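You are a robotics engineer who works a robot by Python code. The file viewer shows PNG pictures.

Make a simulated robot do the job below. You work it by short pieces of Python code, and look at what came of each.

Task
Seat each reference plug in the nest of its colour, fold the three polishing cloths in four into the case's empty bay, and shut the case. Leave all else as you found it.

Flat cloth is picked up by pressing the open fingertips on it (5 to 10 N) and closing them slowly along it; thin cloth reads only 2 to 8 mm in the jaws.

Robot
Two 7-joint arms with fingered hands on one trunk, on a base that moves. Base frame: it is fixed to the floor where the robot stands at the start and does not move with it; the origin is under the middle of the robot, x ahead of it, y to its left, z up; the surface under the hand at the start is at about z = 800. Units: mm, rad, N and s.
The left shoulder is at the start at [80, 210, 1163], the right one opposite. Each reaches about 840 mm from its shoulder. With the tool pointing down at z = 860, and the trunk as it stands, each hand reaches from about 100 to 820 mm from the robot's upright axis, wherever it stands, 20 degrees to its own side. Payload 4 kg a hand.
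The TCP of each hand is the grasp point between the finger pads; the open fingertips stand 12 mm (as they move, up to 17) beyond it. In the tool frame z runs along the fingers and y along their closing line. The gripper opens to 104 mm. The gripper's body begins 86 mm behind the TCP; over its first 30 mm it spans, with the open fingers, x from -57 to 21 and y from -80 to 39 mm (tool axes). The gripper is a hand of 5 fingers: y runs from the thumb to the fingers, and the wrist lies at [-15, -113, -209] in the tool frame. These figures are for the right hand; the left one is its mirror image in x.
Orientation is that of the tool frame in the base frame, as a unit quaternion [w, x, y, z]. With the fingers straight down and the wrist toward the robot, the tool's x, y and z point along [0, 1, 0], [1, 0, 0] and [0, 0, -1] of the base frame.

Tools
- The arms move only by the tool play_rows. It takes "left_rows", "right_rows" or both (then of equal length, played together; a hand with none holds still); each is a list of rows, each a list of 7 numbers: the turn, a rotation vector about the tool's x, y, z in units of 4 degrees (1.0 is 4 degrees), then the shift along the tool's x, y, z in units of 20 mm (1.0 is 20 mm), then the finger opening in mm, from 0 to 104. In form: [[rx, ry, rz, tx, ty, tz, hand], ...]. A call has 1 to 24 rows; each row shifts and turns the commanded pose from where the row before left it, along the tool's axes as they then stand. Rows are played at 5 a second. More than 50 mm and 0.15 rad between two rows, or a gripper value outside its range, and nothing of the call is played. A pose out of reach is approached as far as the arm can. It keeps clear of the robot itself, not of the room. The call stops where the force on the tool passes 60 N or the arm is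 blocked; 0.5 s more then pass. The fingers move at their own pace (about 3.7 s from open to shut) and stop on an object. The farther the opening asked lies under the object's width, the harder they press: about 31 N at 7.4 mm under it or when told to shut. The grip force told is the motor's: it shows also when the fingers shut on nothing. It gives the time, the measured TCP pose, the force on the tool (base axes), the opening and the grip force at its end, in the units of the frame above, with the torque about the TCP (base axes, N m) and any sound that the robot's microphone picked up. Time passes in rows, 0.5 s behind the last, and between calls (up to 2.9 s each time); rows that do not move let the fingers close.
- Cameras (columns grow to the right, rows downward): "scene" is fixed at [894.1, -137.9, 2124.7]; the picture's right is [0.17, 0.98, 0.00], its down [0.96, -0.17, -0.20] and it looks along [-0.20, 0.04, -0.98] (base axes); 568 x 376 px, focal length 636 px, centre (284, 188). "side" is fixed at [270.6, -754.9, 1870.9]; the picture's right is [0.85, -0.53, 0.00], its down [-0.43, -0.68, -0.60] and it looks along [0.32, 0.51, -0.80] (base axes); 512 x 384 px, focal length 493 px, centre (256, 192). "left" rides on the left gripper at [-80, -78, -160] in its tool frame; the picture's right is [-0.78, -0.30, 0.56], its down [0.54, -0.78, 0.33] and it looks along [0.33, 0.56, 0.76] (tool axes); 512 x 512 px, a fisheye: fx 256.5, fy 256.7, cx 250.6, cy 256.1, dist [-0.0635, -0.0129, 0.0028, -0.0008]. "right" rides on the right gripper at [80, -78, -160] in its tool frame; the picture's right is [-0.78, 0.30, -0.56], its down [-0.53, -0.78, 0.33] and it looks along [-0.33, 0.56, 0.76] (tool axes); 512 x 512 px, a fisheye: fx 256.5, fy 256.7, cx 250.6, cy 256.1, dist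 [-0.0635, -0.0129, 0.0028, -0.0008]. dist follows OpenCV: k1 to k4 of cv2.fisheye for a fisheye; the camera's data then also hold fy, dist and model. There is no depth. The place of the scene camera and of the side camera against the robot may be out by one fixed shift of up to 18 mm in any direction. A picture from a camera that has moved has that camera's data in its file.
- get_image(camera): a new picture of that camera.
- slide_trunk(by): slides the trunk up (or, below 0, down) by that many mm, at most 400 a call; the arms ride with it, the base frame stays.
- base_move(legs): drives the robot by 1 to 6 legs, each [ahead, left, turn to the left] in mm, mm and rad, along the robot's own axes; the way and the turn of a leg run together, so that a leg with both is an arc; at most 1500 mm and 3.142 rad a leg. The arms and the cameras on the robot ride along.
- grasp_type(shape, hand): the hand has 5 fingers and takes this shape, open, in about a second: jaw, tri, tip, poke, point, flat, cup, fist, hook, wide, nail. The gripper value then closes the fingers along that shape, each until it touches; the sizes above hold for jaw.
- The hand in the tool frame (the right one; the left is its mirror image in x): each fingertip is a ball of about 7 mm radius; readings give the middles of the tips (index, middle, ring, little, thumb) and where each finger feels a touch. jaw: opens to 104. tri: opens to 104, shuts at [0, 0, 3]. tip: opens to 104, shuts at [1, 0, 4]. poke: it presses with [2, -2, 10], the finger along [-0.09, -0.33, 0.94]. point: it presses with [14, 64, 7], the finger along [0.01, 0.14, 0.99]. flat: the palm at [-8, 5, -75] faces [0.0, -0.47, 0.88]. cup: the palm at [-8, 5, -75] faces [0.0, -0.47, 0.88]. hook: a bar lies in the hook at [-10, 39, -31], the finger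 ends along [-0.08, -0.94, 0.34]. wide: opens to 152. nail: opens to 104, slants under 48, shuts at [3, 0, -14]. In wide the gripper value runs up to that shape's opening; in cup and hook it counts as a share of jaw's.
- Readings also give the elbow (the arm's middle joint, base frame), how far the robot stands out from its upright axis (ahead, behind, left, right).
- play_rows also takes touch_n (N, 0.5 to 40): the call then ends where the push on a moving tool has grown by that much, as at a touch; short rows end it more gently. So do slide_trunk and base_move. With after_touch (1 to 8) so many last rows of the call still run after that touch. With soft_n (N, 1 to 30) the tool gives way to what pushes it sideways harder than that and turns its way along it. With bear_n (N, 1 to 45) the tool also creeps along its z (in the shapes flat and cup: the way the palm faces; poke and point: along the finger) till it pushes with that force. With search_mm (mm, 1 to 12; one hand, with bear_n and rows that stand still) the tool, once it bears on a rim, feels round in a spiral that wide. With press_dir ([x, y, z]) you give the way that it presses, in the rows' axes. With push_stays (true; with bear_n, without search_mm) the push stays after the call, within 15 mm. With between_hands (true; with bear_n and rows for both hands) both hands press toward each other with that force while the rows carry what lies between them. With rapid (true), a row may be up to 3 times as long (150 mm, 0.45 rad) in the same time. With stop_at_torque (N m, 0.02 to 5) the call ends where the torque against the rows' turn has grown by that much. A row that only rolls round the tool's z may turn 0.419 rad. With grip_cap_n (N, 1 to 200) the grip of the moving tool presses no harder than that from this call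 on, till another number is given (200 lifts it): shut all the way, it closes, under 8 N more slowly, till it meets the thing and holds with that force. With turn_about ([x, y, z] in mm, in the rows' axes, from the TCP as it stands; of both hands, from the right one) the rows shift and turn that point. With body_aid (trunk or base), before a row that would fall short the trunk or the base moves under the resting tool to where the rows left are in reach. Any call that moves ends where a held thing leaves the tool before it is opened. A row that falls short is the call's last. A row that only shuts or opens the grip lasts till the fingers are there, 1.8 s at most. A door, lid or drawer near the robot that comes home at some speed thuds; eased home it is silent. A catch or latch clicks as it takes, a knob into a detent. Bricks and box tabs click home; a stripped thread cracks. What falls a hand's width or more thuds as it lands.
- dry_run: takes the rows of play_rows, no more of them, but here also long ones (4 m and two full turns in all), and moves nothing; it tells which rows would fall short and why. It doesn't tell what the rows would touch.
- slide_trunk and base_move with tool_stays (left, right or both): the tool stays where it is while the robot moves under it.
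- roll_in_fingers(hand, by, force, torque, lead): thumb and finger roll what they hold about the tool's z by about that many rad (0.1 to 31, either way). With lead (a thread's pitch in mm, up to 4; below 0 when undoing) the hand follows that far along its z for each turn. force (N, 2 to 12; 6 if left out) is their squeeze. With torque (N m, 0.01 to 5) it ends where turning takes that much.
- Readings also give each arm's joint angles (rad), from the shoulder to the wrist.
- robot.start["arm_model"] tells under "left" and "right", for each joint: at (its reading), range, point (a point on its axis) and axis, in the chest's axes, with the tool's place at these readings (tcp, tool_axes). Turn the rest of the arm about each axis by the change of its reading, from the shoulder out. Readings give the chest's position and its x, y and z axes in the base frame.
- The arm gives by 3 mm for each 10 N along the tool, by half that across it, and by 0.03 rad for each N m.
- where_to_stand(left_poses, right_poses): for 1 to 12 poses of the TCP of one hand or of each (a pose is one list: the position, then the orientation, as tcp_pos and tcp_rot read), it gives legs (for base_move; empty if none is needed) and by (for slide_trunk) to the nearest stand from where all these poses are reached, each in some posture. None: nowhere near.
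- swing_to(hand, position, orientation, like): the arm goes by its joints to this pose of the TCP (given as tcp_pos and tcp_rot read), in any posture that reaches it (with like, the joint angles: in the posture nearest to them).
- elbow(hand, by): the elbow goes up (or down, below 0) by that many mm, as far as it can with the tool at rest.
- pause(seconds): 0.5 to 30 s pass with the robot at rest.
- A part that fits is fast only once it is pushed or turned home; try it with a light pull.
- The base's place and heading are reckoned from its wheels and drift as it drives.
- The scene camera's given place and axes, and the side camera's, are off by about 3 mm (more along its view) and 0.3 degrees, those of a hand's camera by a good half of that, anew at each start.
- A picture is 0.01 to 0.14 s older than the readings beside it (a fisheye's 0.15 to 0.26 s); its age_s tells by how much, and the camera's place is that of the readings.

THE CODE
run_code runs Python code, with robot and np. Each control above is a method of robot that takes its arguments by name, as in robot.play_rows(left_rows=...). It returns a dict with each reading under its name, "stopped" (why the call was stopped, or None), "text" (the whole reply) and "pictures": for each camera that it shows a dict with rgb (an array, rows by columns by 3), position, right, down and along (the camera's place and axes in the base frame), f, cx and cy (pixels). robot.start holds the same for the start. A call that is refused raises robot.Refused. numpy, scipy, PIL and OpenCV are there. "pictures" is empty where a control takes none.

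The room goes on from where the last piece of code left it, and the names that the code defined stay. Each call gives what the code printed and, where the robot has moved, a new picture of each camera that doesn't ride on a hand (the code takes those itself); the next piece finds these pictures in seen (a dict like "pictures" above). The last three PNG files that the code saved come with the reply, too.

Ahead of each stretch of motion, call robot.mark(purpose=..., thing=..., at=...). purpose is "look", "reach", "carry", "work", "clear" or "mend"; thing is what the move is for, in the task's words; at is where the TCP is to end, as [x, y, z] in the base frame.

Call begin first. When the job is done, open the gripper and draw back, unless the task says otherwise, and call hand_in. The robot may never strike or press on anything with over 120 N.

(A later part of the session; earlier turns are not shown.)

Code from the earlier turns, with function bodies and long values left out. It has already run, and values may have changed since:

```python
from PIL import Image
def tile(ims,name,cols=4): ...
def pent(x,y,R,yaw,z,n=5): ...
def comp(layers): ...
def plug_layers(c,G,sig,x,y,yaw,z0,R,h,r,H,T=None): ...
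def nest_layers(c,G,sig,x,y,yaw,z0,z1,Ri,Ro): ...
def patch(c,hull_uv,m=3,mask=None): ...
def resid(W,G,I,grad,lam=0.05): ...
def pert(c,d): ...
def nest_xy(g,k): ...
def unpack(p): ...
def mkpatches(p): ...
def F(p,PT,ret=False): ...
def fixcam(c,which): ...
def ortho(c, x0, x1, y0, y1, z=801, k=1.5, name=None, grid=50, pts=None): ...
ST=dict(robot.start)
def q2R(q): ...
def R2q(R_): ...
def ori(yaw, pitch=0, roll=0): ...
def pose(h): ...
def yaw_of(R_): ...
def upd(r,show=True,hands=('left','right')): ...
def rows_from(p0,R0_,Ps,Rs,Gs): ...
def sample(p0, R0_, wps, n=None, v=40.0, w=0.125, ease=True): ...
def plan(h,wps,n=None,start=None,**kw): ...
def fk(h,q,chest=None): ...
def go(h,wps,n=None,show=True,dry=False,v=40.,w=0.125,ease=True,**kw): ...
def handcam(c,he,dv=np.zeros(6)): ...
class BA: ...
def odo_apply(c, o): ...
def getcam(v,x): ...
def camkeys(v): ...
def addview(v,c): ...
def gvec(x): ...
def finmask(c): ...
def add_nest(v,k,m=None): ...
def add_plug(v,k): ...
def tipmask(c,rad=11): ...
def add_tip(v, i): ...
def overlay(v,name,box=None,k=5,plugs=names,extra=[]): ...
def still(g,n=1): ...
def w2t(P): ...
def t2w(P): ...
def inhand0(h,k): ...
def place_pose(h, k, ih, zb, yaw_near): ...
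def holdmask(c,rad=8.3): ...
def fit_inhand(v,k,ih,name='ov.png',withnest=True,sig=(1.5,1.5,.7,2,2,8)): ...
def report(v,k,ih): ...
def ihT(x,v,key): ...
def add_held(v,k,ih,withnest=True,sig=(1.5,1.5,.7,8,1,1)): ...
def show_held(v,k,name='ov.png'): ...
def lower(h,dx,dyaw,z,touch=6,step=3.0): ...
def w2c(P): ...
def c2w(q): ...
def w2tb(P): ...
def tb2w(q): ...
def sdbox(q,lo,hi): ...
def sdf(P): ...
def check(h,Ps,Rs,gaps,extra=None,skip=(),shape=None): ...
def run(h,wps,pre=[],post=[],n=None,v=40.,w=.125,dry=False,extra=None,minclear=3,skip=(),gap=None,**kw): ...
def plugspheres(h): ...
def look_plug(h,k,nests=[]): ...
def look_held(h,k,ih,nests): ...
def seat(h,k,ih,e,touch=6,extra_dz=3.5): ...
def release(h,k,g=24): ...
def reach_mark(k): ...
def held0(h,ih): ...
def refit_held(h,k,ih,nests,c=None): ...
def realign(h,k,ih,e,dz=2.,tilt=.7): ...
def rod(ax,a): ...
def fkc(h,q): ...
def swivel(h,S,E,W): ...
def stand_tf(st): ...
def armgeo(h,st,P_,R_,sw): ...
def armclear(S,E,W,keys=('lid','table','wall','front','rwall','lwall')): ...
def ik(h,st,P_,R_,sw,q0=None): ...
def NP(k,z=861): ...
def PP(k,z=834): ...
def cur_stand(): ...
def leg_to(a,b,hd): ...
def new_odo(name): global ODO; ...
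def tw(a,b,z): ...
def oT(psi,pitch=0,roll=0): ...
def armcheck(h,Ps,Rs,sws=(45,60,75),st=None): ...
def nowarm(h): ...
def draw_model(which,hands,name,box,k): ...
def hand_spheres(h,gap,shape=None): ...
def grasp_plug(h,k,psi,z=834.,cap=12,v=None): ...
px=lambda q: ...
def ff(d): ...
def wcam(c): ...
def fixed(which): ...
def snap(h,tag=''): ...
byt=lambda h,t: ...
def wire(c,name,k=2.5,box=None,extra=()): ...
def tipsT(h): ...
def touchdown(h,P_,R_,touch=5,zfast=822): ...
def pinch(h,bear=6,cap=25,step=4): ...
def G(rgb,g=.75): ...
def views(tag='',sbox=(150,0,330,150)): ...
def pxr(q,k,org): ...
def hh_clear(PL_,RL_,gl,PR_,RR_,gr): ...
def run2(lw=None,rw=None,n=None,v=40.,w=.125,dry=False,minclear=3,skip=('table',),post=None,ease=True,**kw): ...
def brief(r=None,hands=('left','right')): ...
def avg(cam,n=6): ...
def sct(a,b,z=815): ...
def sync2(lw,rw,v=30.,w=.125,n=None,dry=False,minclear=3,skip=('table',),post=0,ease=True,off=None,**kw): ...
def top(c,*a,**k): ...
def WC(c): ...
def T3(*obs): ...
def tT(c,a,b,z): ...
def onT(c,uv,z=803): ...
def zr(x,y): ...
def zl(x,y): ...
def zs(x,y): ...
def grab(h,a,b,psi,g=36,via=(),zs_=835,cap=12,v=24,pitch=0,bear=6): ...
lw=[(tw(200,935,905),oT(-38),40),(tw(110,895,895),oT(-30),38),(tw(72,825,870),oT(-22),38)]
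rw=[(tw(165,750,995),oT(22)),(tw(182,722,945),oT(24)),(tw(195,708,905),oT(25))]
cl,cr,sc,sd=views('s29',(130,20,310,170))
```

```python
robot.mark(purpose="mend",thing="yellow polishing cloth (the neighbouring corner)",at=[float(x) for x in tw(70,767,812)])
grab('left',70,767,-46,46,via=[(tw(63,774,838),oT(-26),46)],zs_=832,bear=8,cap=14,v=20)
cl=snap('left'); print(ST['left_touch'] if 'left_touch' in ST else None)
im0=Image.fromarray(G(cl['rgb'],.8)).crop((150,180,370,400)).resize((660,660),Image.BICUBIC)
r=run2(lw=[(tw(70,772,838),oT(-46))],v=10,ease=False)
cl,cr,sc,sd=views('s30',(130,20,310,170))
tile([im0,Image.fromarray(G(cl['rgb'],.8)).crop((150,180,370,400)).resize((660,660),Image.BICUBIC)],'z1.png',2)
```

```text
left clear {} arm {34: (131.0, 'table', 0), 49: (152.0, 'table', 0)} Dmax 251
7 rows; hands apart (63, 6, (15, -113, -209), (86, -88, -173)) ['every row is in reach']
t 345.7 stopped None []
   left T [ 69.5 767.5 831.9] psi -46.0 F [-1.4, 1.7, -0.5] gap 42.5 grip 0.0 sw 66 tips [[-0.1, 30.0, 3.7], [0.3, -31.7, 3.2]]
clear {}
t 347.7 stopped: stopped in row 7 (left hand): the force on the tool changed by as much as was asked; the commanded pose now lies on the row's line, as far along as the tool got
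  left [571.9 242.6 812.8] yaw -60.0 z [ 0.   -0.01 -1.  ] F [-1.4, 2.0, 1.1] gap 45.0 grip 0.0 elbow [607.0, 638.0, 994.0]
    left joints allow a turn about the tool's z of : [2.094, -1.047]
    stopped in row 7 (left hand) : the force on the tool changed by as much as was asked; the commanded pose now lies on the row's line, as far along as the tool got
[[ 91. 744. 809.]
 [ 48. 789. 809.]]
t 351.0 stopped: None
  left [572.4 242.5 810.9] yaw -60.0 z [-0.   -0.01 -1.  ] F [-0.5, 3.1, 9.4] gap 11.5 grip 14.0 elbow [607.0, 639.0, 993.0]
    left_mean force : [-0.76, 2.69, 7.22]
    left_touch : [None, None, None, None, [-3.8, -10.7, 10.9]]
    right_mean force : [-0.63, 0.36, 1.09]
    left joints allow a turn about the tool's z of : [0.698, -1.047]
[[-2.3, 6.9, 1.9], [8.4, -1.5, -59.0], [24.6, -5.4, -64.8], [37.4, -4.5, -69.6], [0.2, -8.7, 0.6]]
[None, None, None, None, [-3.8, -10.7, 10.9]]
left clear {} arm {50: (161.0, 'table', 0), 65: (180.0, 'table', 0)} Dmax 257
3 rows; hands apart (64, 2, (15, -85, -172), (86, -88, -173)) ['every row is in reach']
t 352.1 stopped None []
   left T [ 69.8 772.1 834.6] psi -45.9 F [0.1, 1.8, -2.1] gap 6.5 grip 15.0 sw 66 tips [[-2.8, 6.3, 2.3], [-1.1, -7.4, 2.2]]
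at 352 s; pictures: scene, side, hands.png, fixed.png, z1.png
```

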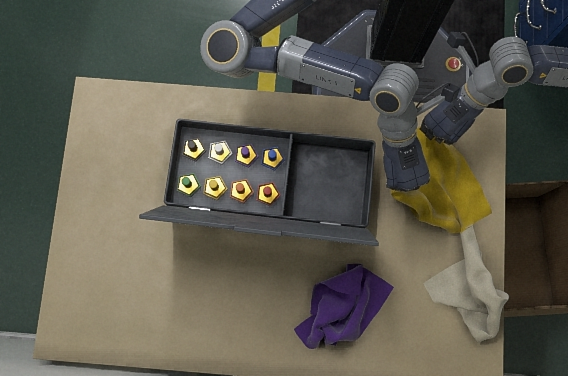

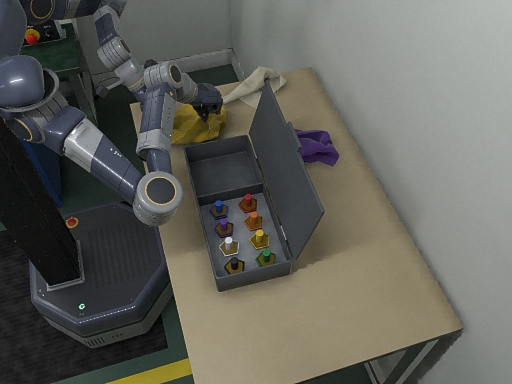

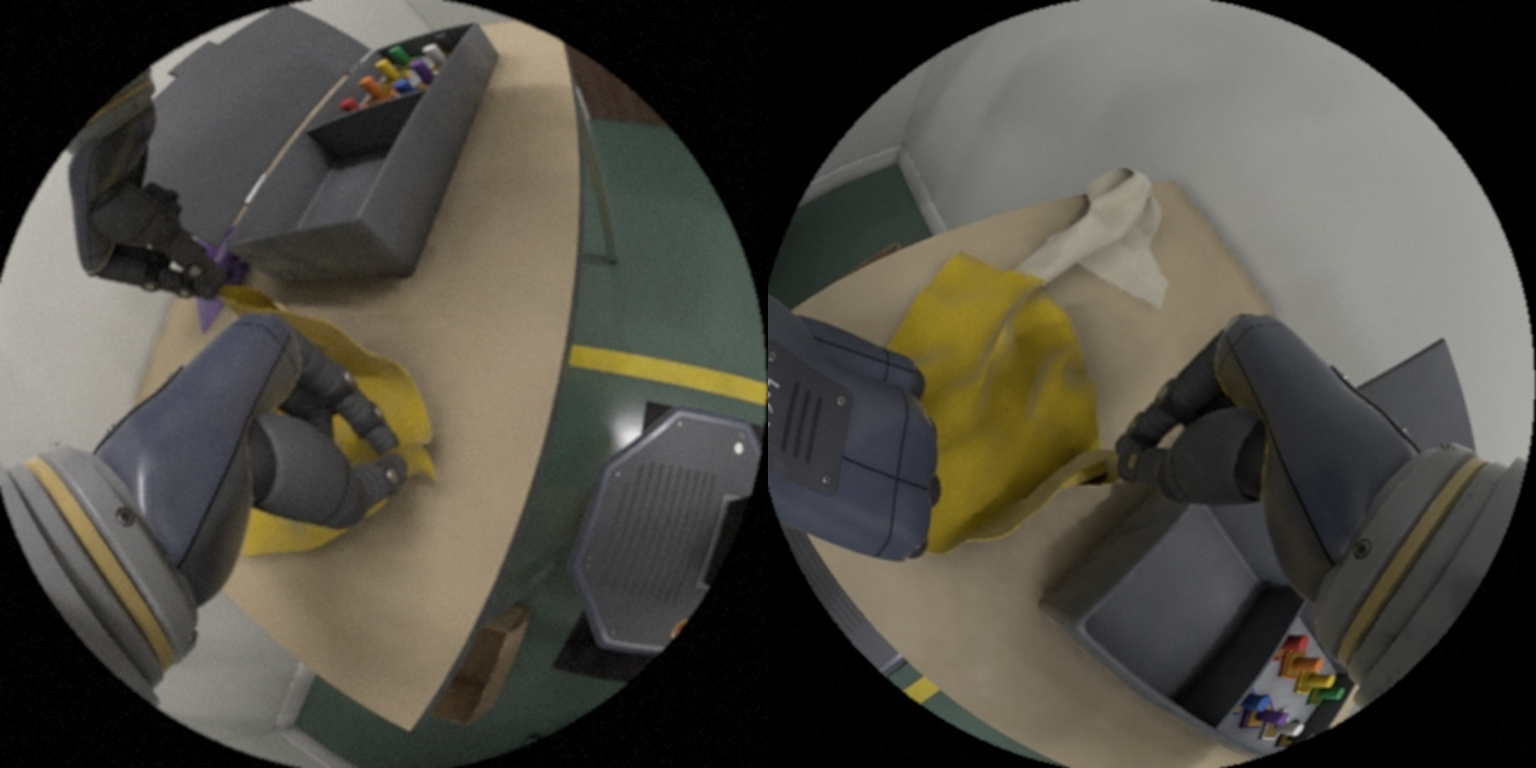

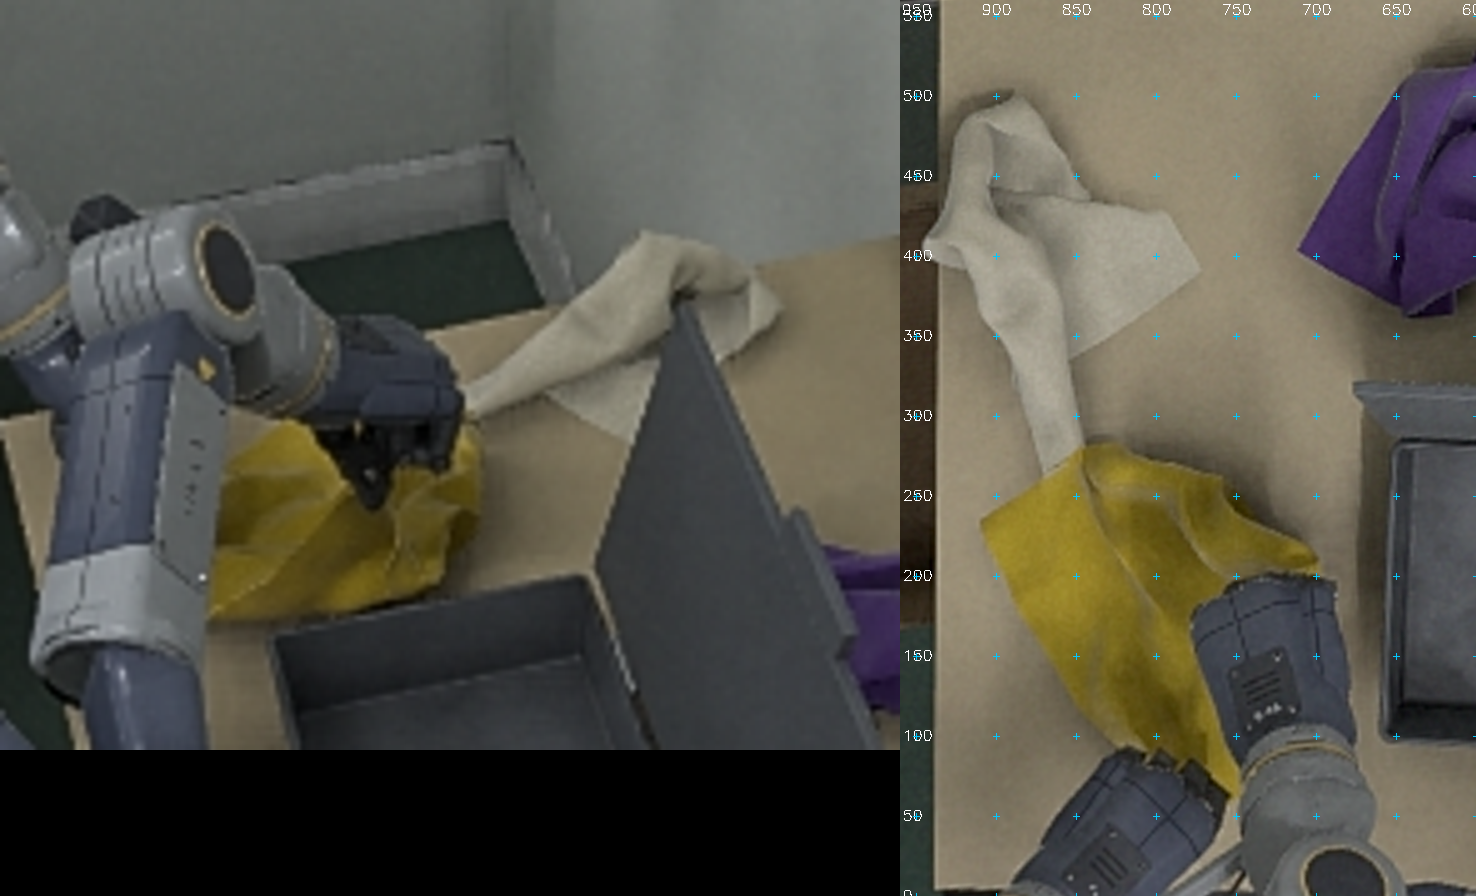

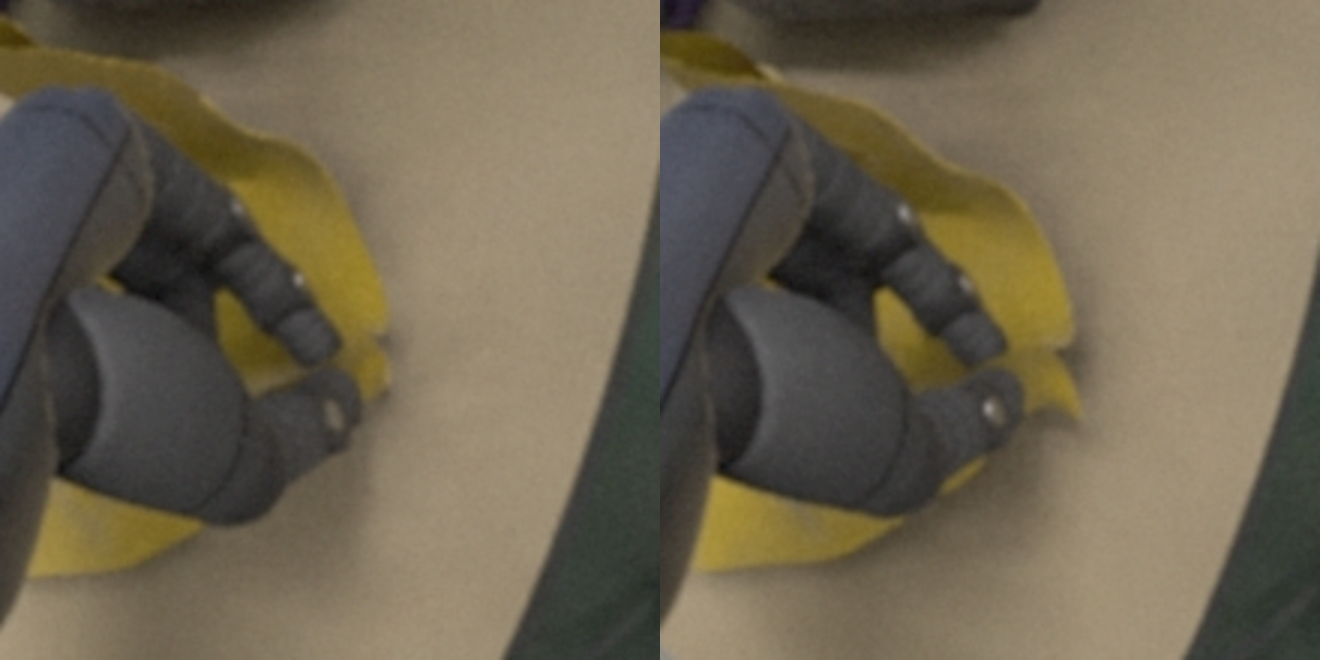

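```python
robot.mark(purpose="work",thing="yellow polishing cloth (spread it by two corners)",at=[float(x) for x in tw(195,895,1025)])
lw=[(tw(85,815,885),oT(-46)),(tw(135,875,965),oT(-46)),(tw(195,895,1028),oT(-46))]
rw=[(tw(185,705,935),oT(28)),(tw(175,700,985),oT(32)),(tw(195,703,1028),oT(35))]
sync2(lw,rw,v=24,dry=True)
r=sync2(lw,rw,v=24)
cl,cr,sc,sd=views('s31',(130,20,310,170))
```

```text
left clear {} arm {51: (176.0, 'table', 0), 66: (199.0, 'table', 0)} Dmax 313
right clear {} arm {55: (105.0, 'front', 0), 70: (144.0, 'front', 0)} Dmax 303
14 rows; hands apart (67, 0, (15, -85, -172), (86, -88, -173)) TCP dist 156..192 ['every row is in reach']
left clear {} arm {51: (176.0, 'table', 0), 66: (199.0, 'table', 0)} Dmax 313
right clear {} arm {55: (105.0, 'front', 0), 70: (144.0, 'front', 0)} Dmax 303
14 rows; hands apart (67, 0, (15, -85, -172), (86, -88, -173)) TCP dist 156..192 ['every row is in reach']
t 355.4 stopped None []
   left T [ 195.1  895.6 1027.9] psi -46.5 F [-1.7, 1.4, -1.0] gap 6.5 grip 13.9 sw 76 tips [[-1.7, 6.1, 3.2], [0.2, -8.1, 1.7]]
   right T [ 195.2  703.3 1028.1] psi 34.7 F [0.3, -0.4, -0.2] gap 0.0 grip 11.6 sw 70 tips [[2.9, 3.6, 4.4], [-3.6, -4.6, 3.1]]
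at 356 s; pictures: scene, side, hands.png, fixed.png
```

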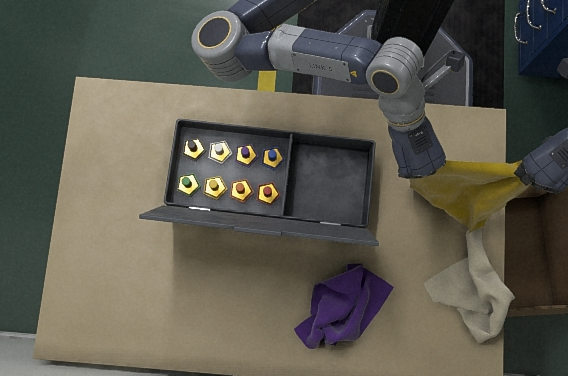

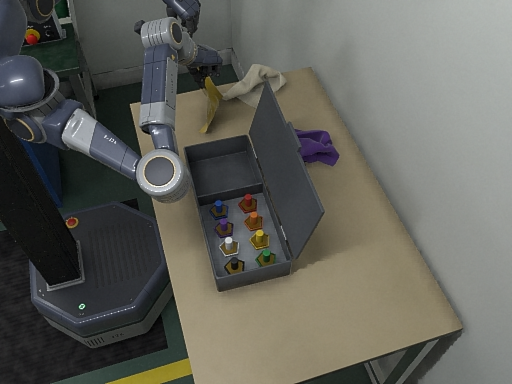

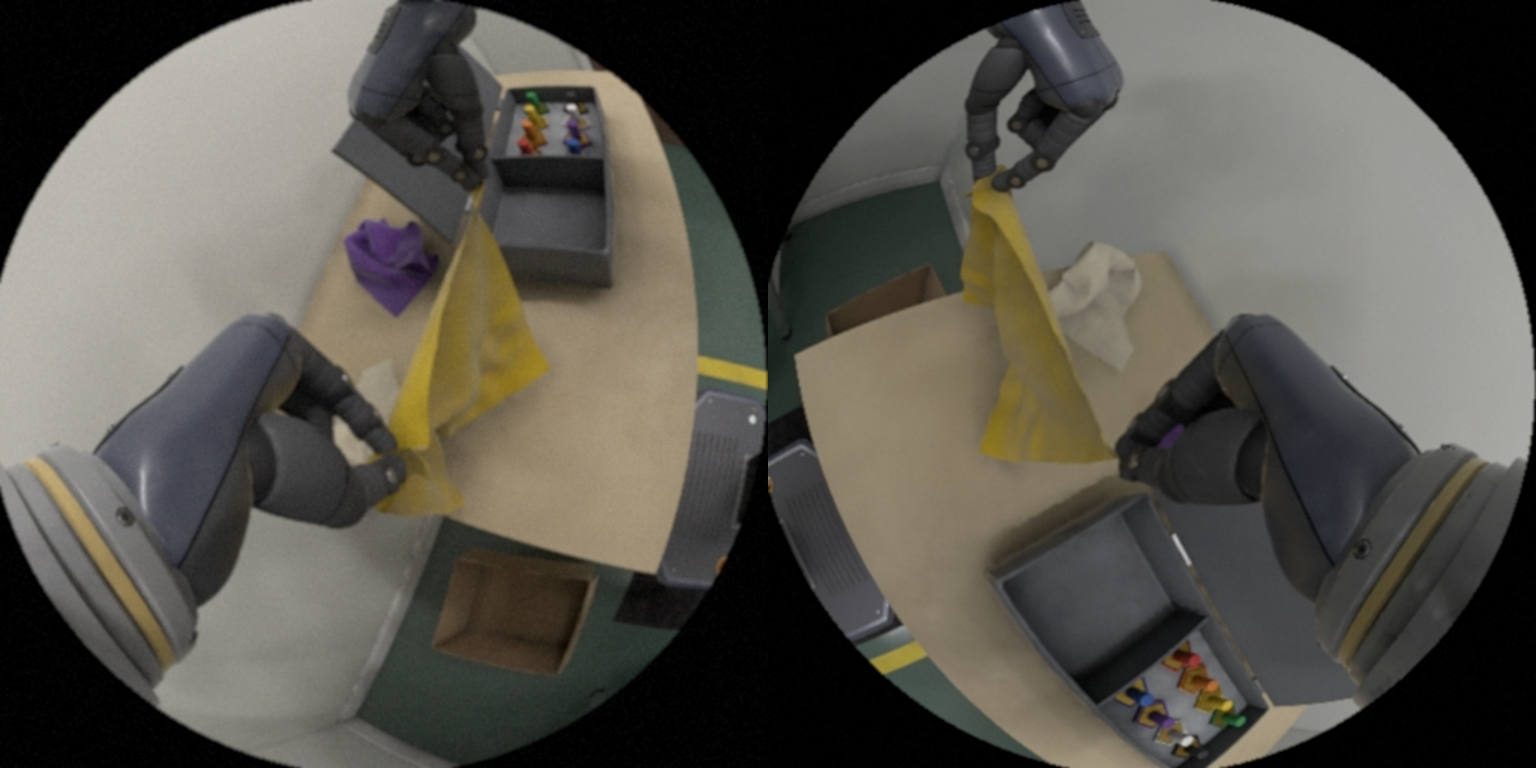

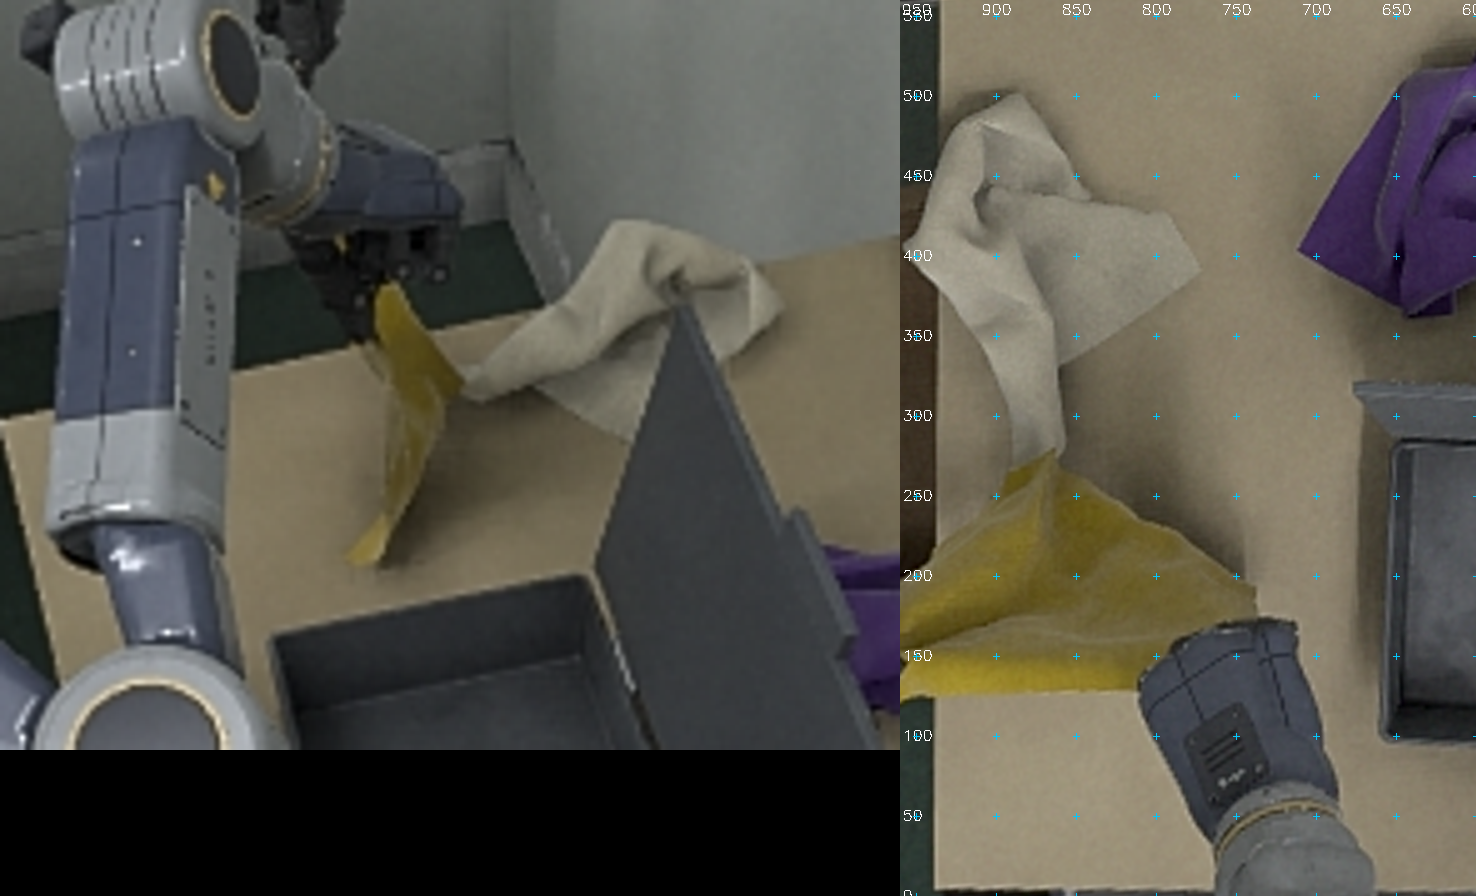

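```python
robot.mark(purpose="work",thing="yellow polishing cloth (lay it flat)",at=[float(x) for x in tw(55,885,868)])
path=[(235,1046),(268,1040),(255,1012),(205,978),(145,932),(95,892),(55,868)]
lw=[(tw(a,885,z),oT(-48)) for a,z in path]; rw=[(tw(a,691,z),oT(38 if a>150 else 45)) for a,z in path]
sync2(lw,rw,v=20,dry=True)
r=sync2(lw,rw,v=20)
cl,cr,sc,sd=views('s32',(130,20,310,170))
tile([top(cr,20,320,660,950,z=803,k=3,grid=25,gam=.75),top(cl,20,320,660,950,z=803,k=3,grid=25,gam=.75)],'z1.png',2)
```

```text
left clear {} arm {61: (232.0, 'table', 19), 76: (232.0, 'table', 19)} Dmax 389
right clear {} arm {55: (122.0, 'front', 9), 70: (170.0, 'front', 12)} Dmax 376
20 rows; hands apart (119, 19, (-6, 24, -76), (6, 24, -76)) TCP dist 193..194 ['every row is in reach']
left clear {} arm {61: (232.0, 'table', 19), 76: (232.0, 'table', 19)} Dmax 389
right clear {} arm {55: (122.0, 'front', 9), 70: (170.0, 'front', 12)} Dmax 376
20 rows; hands apart (119, 19, (-6, 24, -76), (6, 24, -76)) TCP dist 193..194 ['every row is in reach']
t 360.1 stopped None []
   left T [ 55.6 882.6 867.5] psi -48.0 F [0.0, 0.7, -0.4] gap 6.5 grip 14.7 sw 71 tips [[-1.7, 6.1, 3.2], [0.2, -8.1, 1.7]]
   right T [ 55.5 690.7 867.4] psi 45.3 F [0.4, -1.3, 1.6] gap 0.0 grip 12.0 sw 62 tips [[3.0, 3.3, 4.5], [-4.0, -4.1, 2.6]]
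at 360 s; pictures: scene, side, hands.png, fixed.png, z1.png
```

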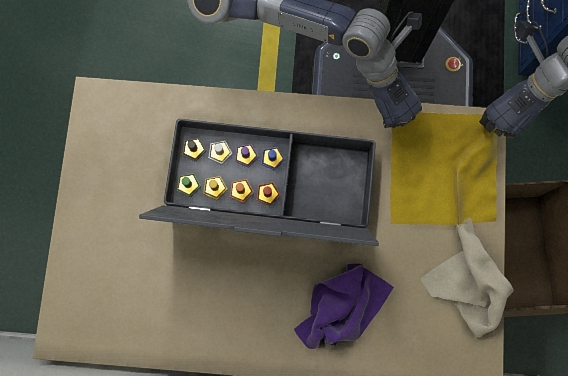

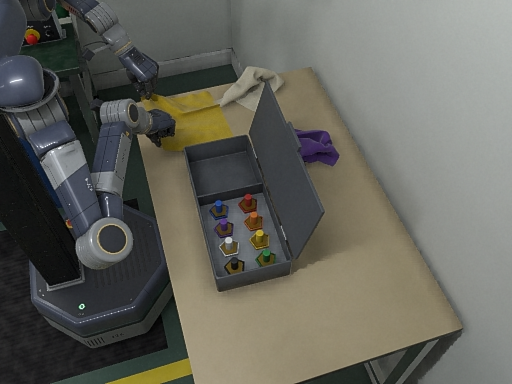

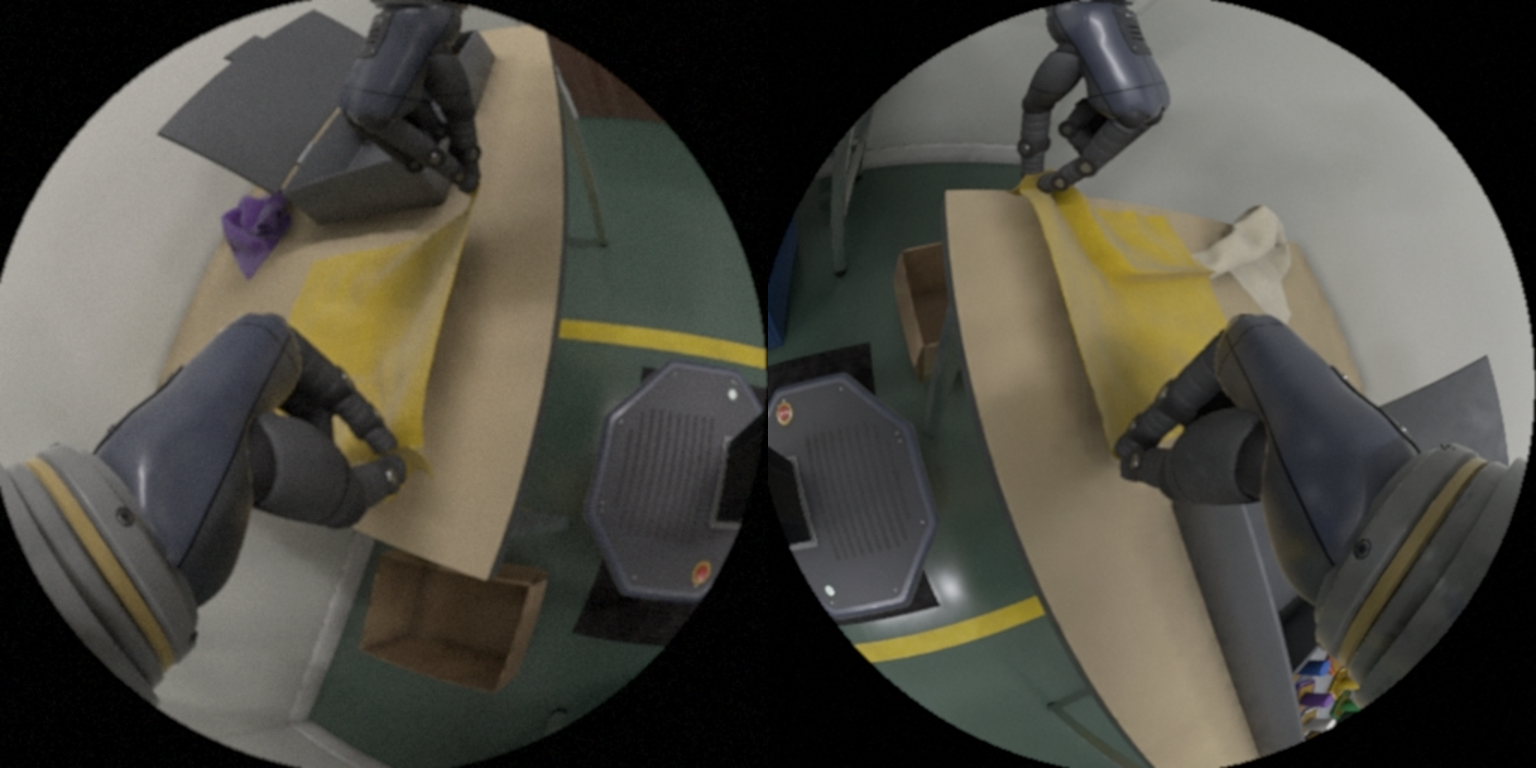

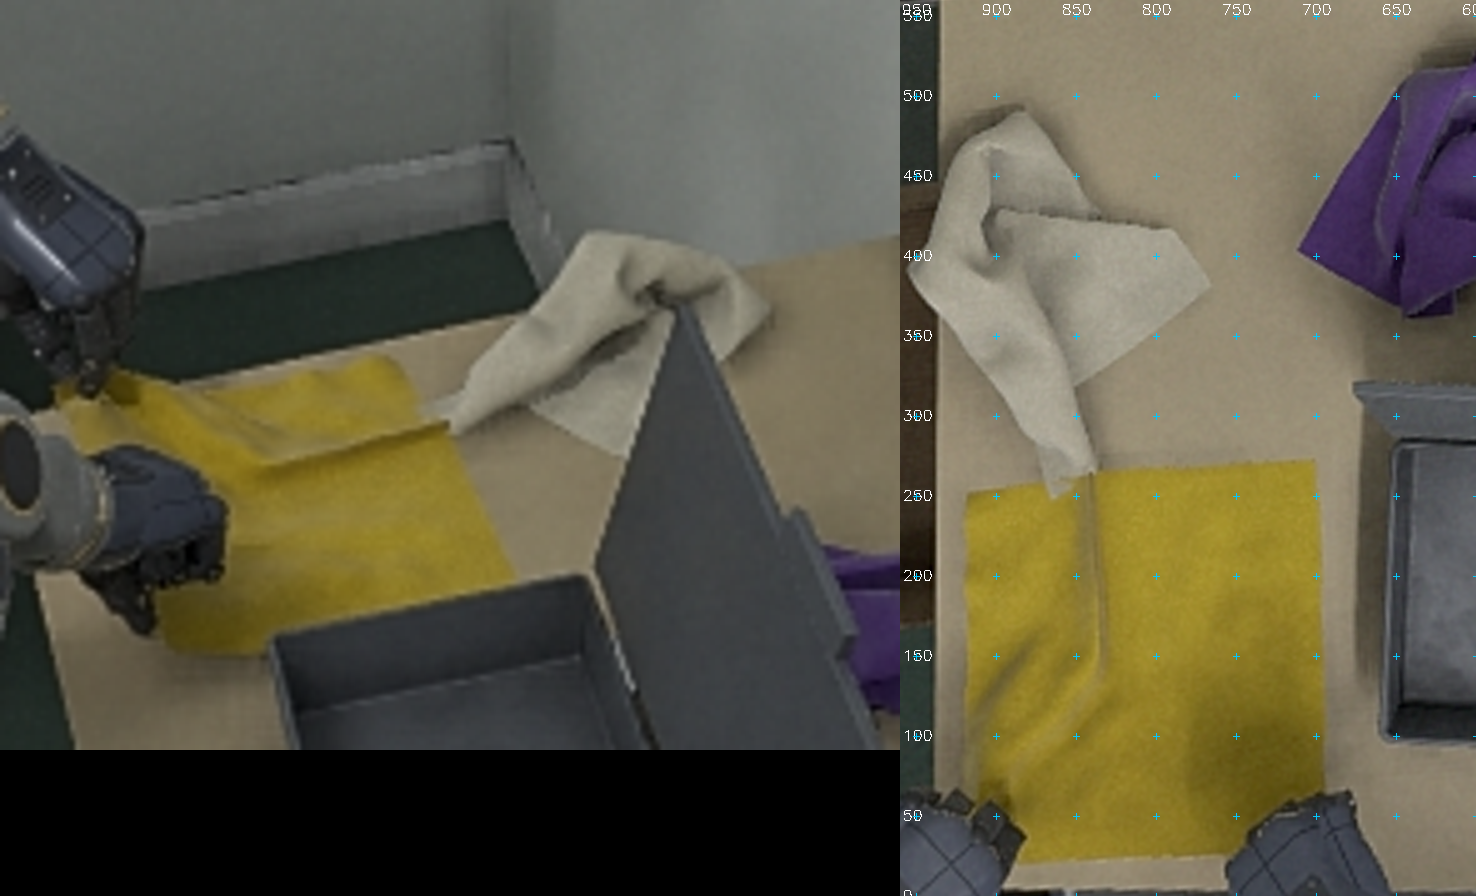

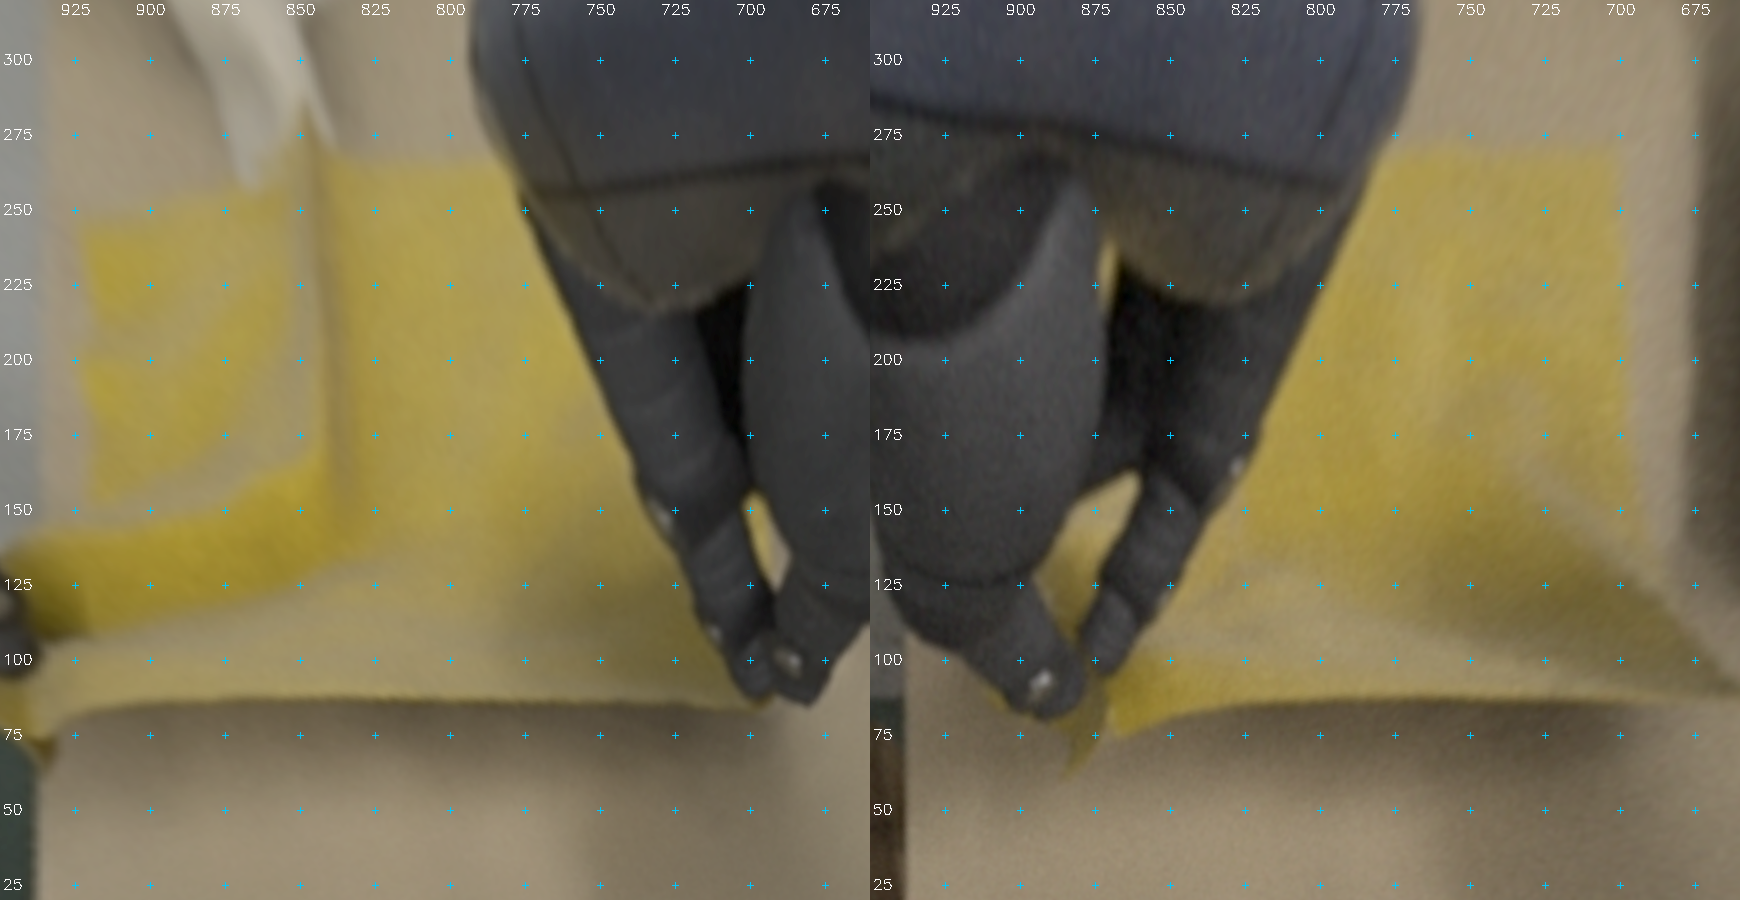

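```python
for psi in (20,35,50,65):
    print(psi,check('right',[tw(268,700,826)],[oT(psi)],[30],skip=('table',)),check('right',[tw(268,700,826)],[oT(psi,0,-12)],[30],skip=('table',)),check('right',[tw(268,700,826)],[oT(psi,0,12)],[30],skip=('table',)),check('right',[tw(268,700,826)],[oT(psi,20)],[30],skip=('table',)))
```

```text
20 {'back': (7.2, 0, (-43, 0, -43)), 'lwall': (6.7, 0, (-43, 0, -43)), 'lid': (6.8, 0, (-42, 24, -76))} {'back': (18.0, 0, (-43, 0, -43)), 'lwall': (16.9, 0, (-43, 0, -43)), 'lid': (19.0, 0, (-43, 20, -35))} {'back': (-0.6, 0, (-43, 0, -43)), 'lwall': (-0.7, 0, (-43, 0, -43)), 'lid': (-7.0, 0, (-42, 24, -76))} {'back': (8.3, 0, (-43, 20, -35)), 'lwall': (1.2, 0, (-43, 0, -43)), 'lid': (9.2, 0, (-43, 20, -35))}
35 {'back': (12.3, 0, (-43, 0, -43)), 'lwall': (12.3, 0, (-43, 0, -43)), 'lid': (7.8, 0, (-42, -5, -98))} {'back': (21.0, 0, (-43, 0, -43)), 'lwall': (18.5, 0, (0, -48, -30)), 'lid': (20.4, 0, (-43, 0, -43))} {'back': (6.4, 0, (-43, 0, -43)), 'lwall': (4.1, 0, (0, -48, -55)), 'lid': (-11.6, 0, (-42, -5, -98))} {'back': (4.8, 0, (-43, 0, -43)), 'lwall': (-1.4, 0, (0, -50, -85)), 'lid': (7.7, 0, (-42, 24, -76))}
50 {'back': (21.0, 0, (-43, 0, -43)), 'lwall': (4.6, 0, (0, -48, -30)), 'lid': (7.0, 0, (-42, -5, -98))} {'back': (27.0, 0, (-43, 0, -43)), 'lwall': (8.4, 0, (0, -48, -30)), 'lid': (24.7, 0, (-43, 0, -43))} {'back': (18.8, 0, (-43, 0, -43)), 'lwall': (-1.3, 0, (0, -48, -55)), 'lid': (-9.1, 0, (-42, -5, -98))} {'back': (8.6, 0, (-43, 0, -43)), 'lwall': (-11.0, 0, (0, -48, -55)), 'lid': (8.4, 0, (-43, 0, -43))}
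65 {'back': (26.5, 0, (0, -48, -55)), 'lwall': (-1.7, 0, (0, -48, -30)), 'lid': (8.1, 0, (-34, -35, -118))} {'lwall': (0.7, 0, (0, -48, -30)), 'lid': (29.1, 0, (-42, -5, -98))} {'back': (15.4, 0, (0, -48, -55)), 'lwall': (-4.1, 0, (0, -48, -30)), 'lid': (-16.4, 0, (-34, -35, -118))} {'back': (17.3, 0, (-43, 0, -43)), 'lwall': (-16.6, 0, (0, -48, -55)), 'lid': (-1.8, 0, (-42, -5, -98))}
at 360 s; pictures: none, as the robot has not moved
```

```python
robot.mark(purpose="work",thing="yellow polishing cloth (first fold)",at=[float(x) for x in tw(246,706,835)])
lw=[(tw(35,889,866),oT(-52)),(tw(70,889,895),oT(-50)),(tw(118,889,910),oT(-48)),(tw(165,890,885),oT(-46)),(tw(200,891,855),oT(-45)),(tw(216,892,836),oT(-45))]
rw=[(tw(35,697,866),oT(50)),(tw(76,698,897),oT(47)),(tw(132,700,914),oT(44,0,-4)),(tw(186,702,888),oT(41,0,-8)),(tw(226,703,856),oT(39,0,-10)),(tw(244,704,836),oT(38,0,-10))]
sync2(lw,rw,v=18,dry=True)
r=sync2(lw,rw,v=18)
cl,cr,sc,sd=views('s33',(130,20,310,170))
tile([top(cr,60,320,660,950,z=806,k=3,grid=25,gam=.75),top(cl,60,320,660,950,z=806,k=3,grid=25,gam=.75)],'z1.png',2)
```

```text
left clear {} arm {56: (200.0, 'table', 17), 71: (200.0, 'table', 17)} Dmax 344
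right clear {'lwall': (26.8, 17, (-43, 0, -43))} arm {47: (90.0, 'table', 16), 62: (106.0, 'front', 17)} Dmax 349
18 rows; hands apart (103, 17, (-86, -88, -173), (86, -88, -173)) TCP dist 189..192 ['every row is in reach']
left clear {} arm {56: (200.0, 'table', 17), 71: (200.0, 'table', 17)} Dmax 344
right clear {'lwall': (26.8, 17, (-43, 0, -43))} arm {47: (90.0, 'table', 16), 62: (106.0, 'front', 17)} Dmax 349
18 rows; hands apart (103, 17, (-86, -88, -173), (86, -88, -173)) TCP dist 189..192 ['every row is in reach']
t 364.2 stopped None []
   left T [216.4 892.9 835.5] psi -44.7 F [-0.7, 2.2, -0.3] gap 6.5 grip 13.8 sw 74 tips [[-1.7, 6.1, 3.2], [0.2, -8.1, 1.7]]
   right T [244.6 703.2 835.7] psi 38.2 F [0.2, 1.0, 1.3] gap 0.0 grip 11.6 sw 66 tips [[3.0, 3.3, 4.5], [-3.4, -3.0, 2.2]]
at 364 s; pictures: scene, side, hands.png, fixed.png, z1.png
```

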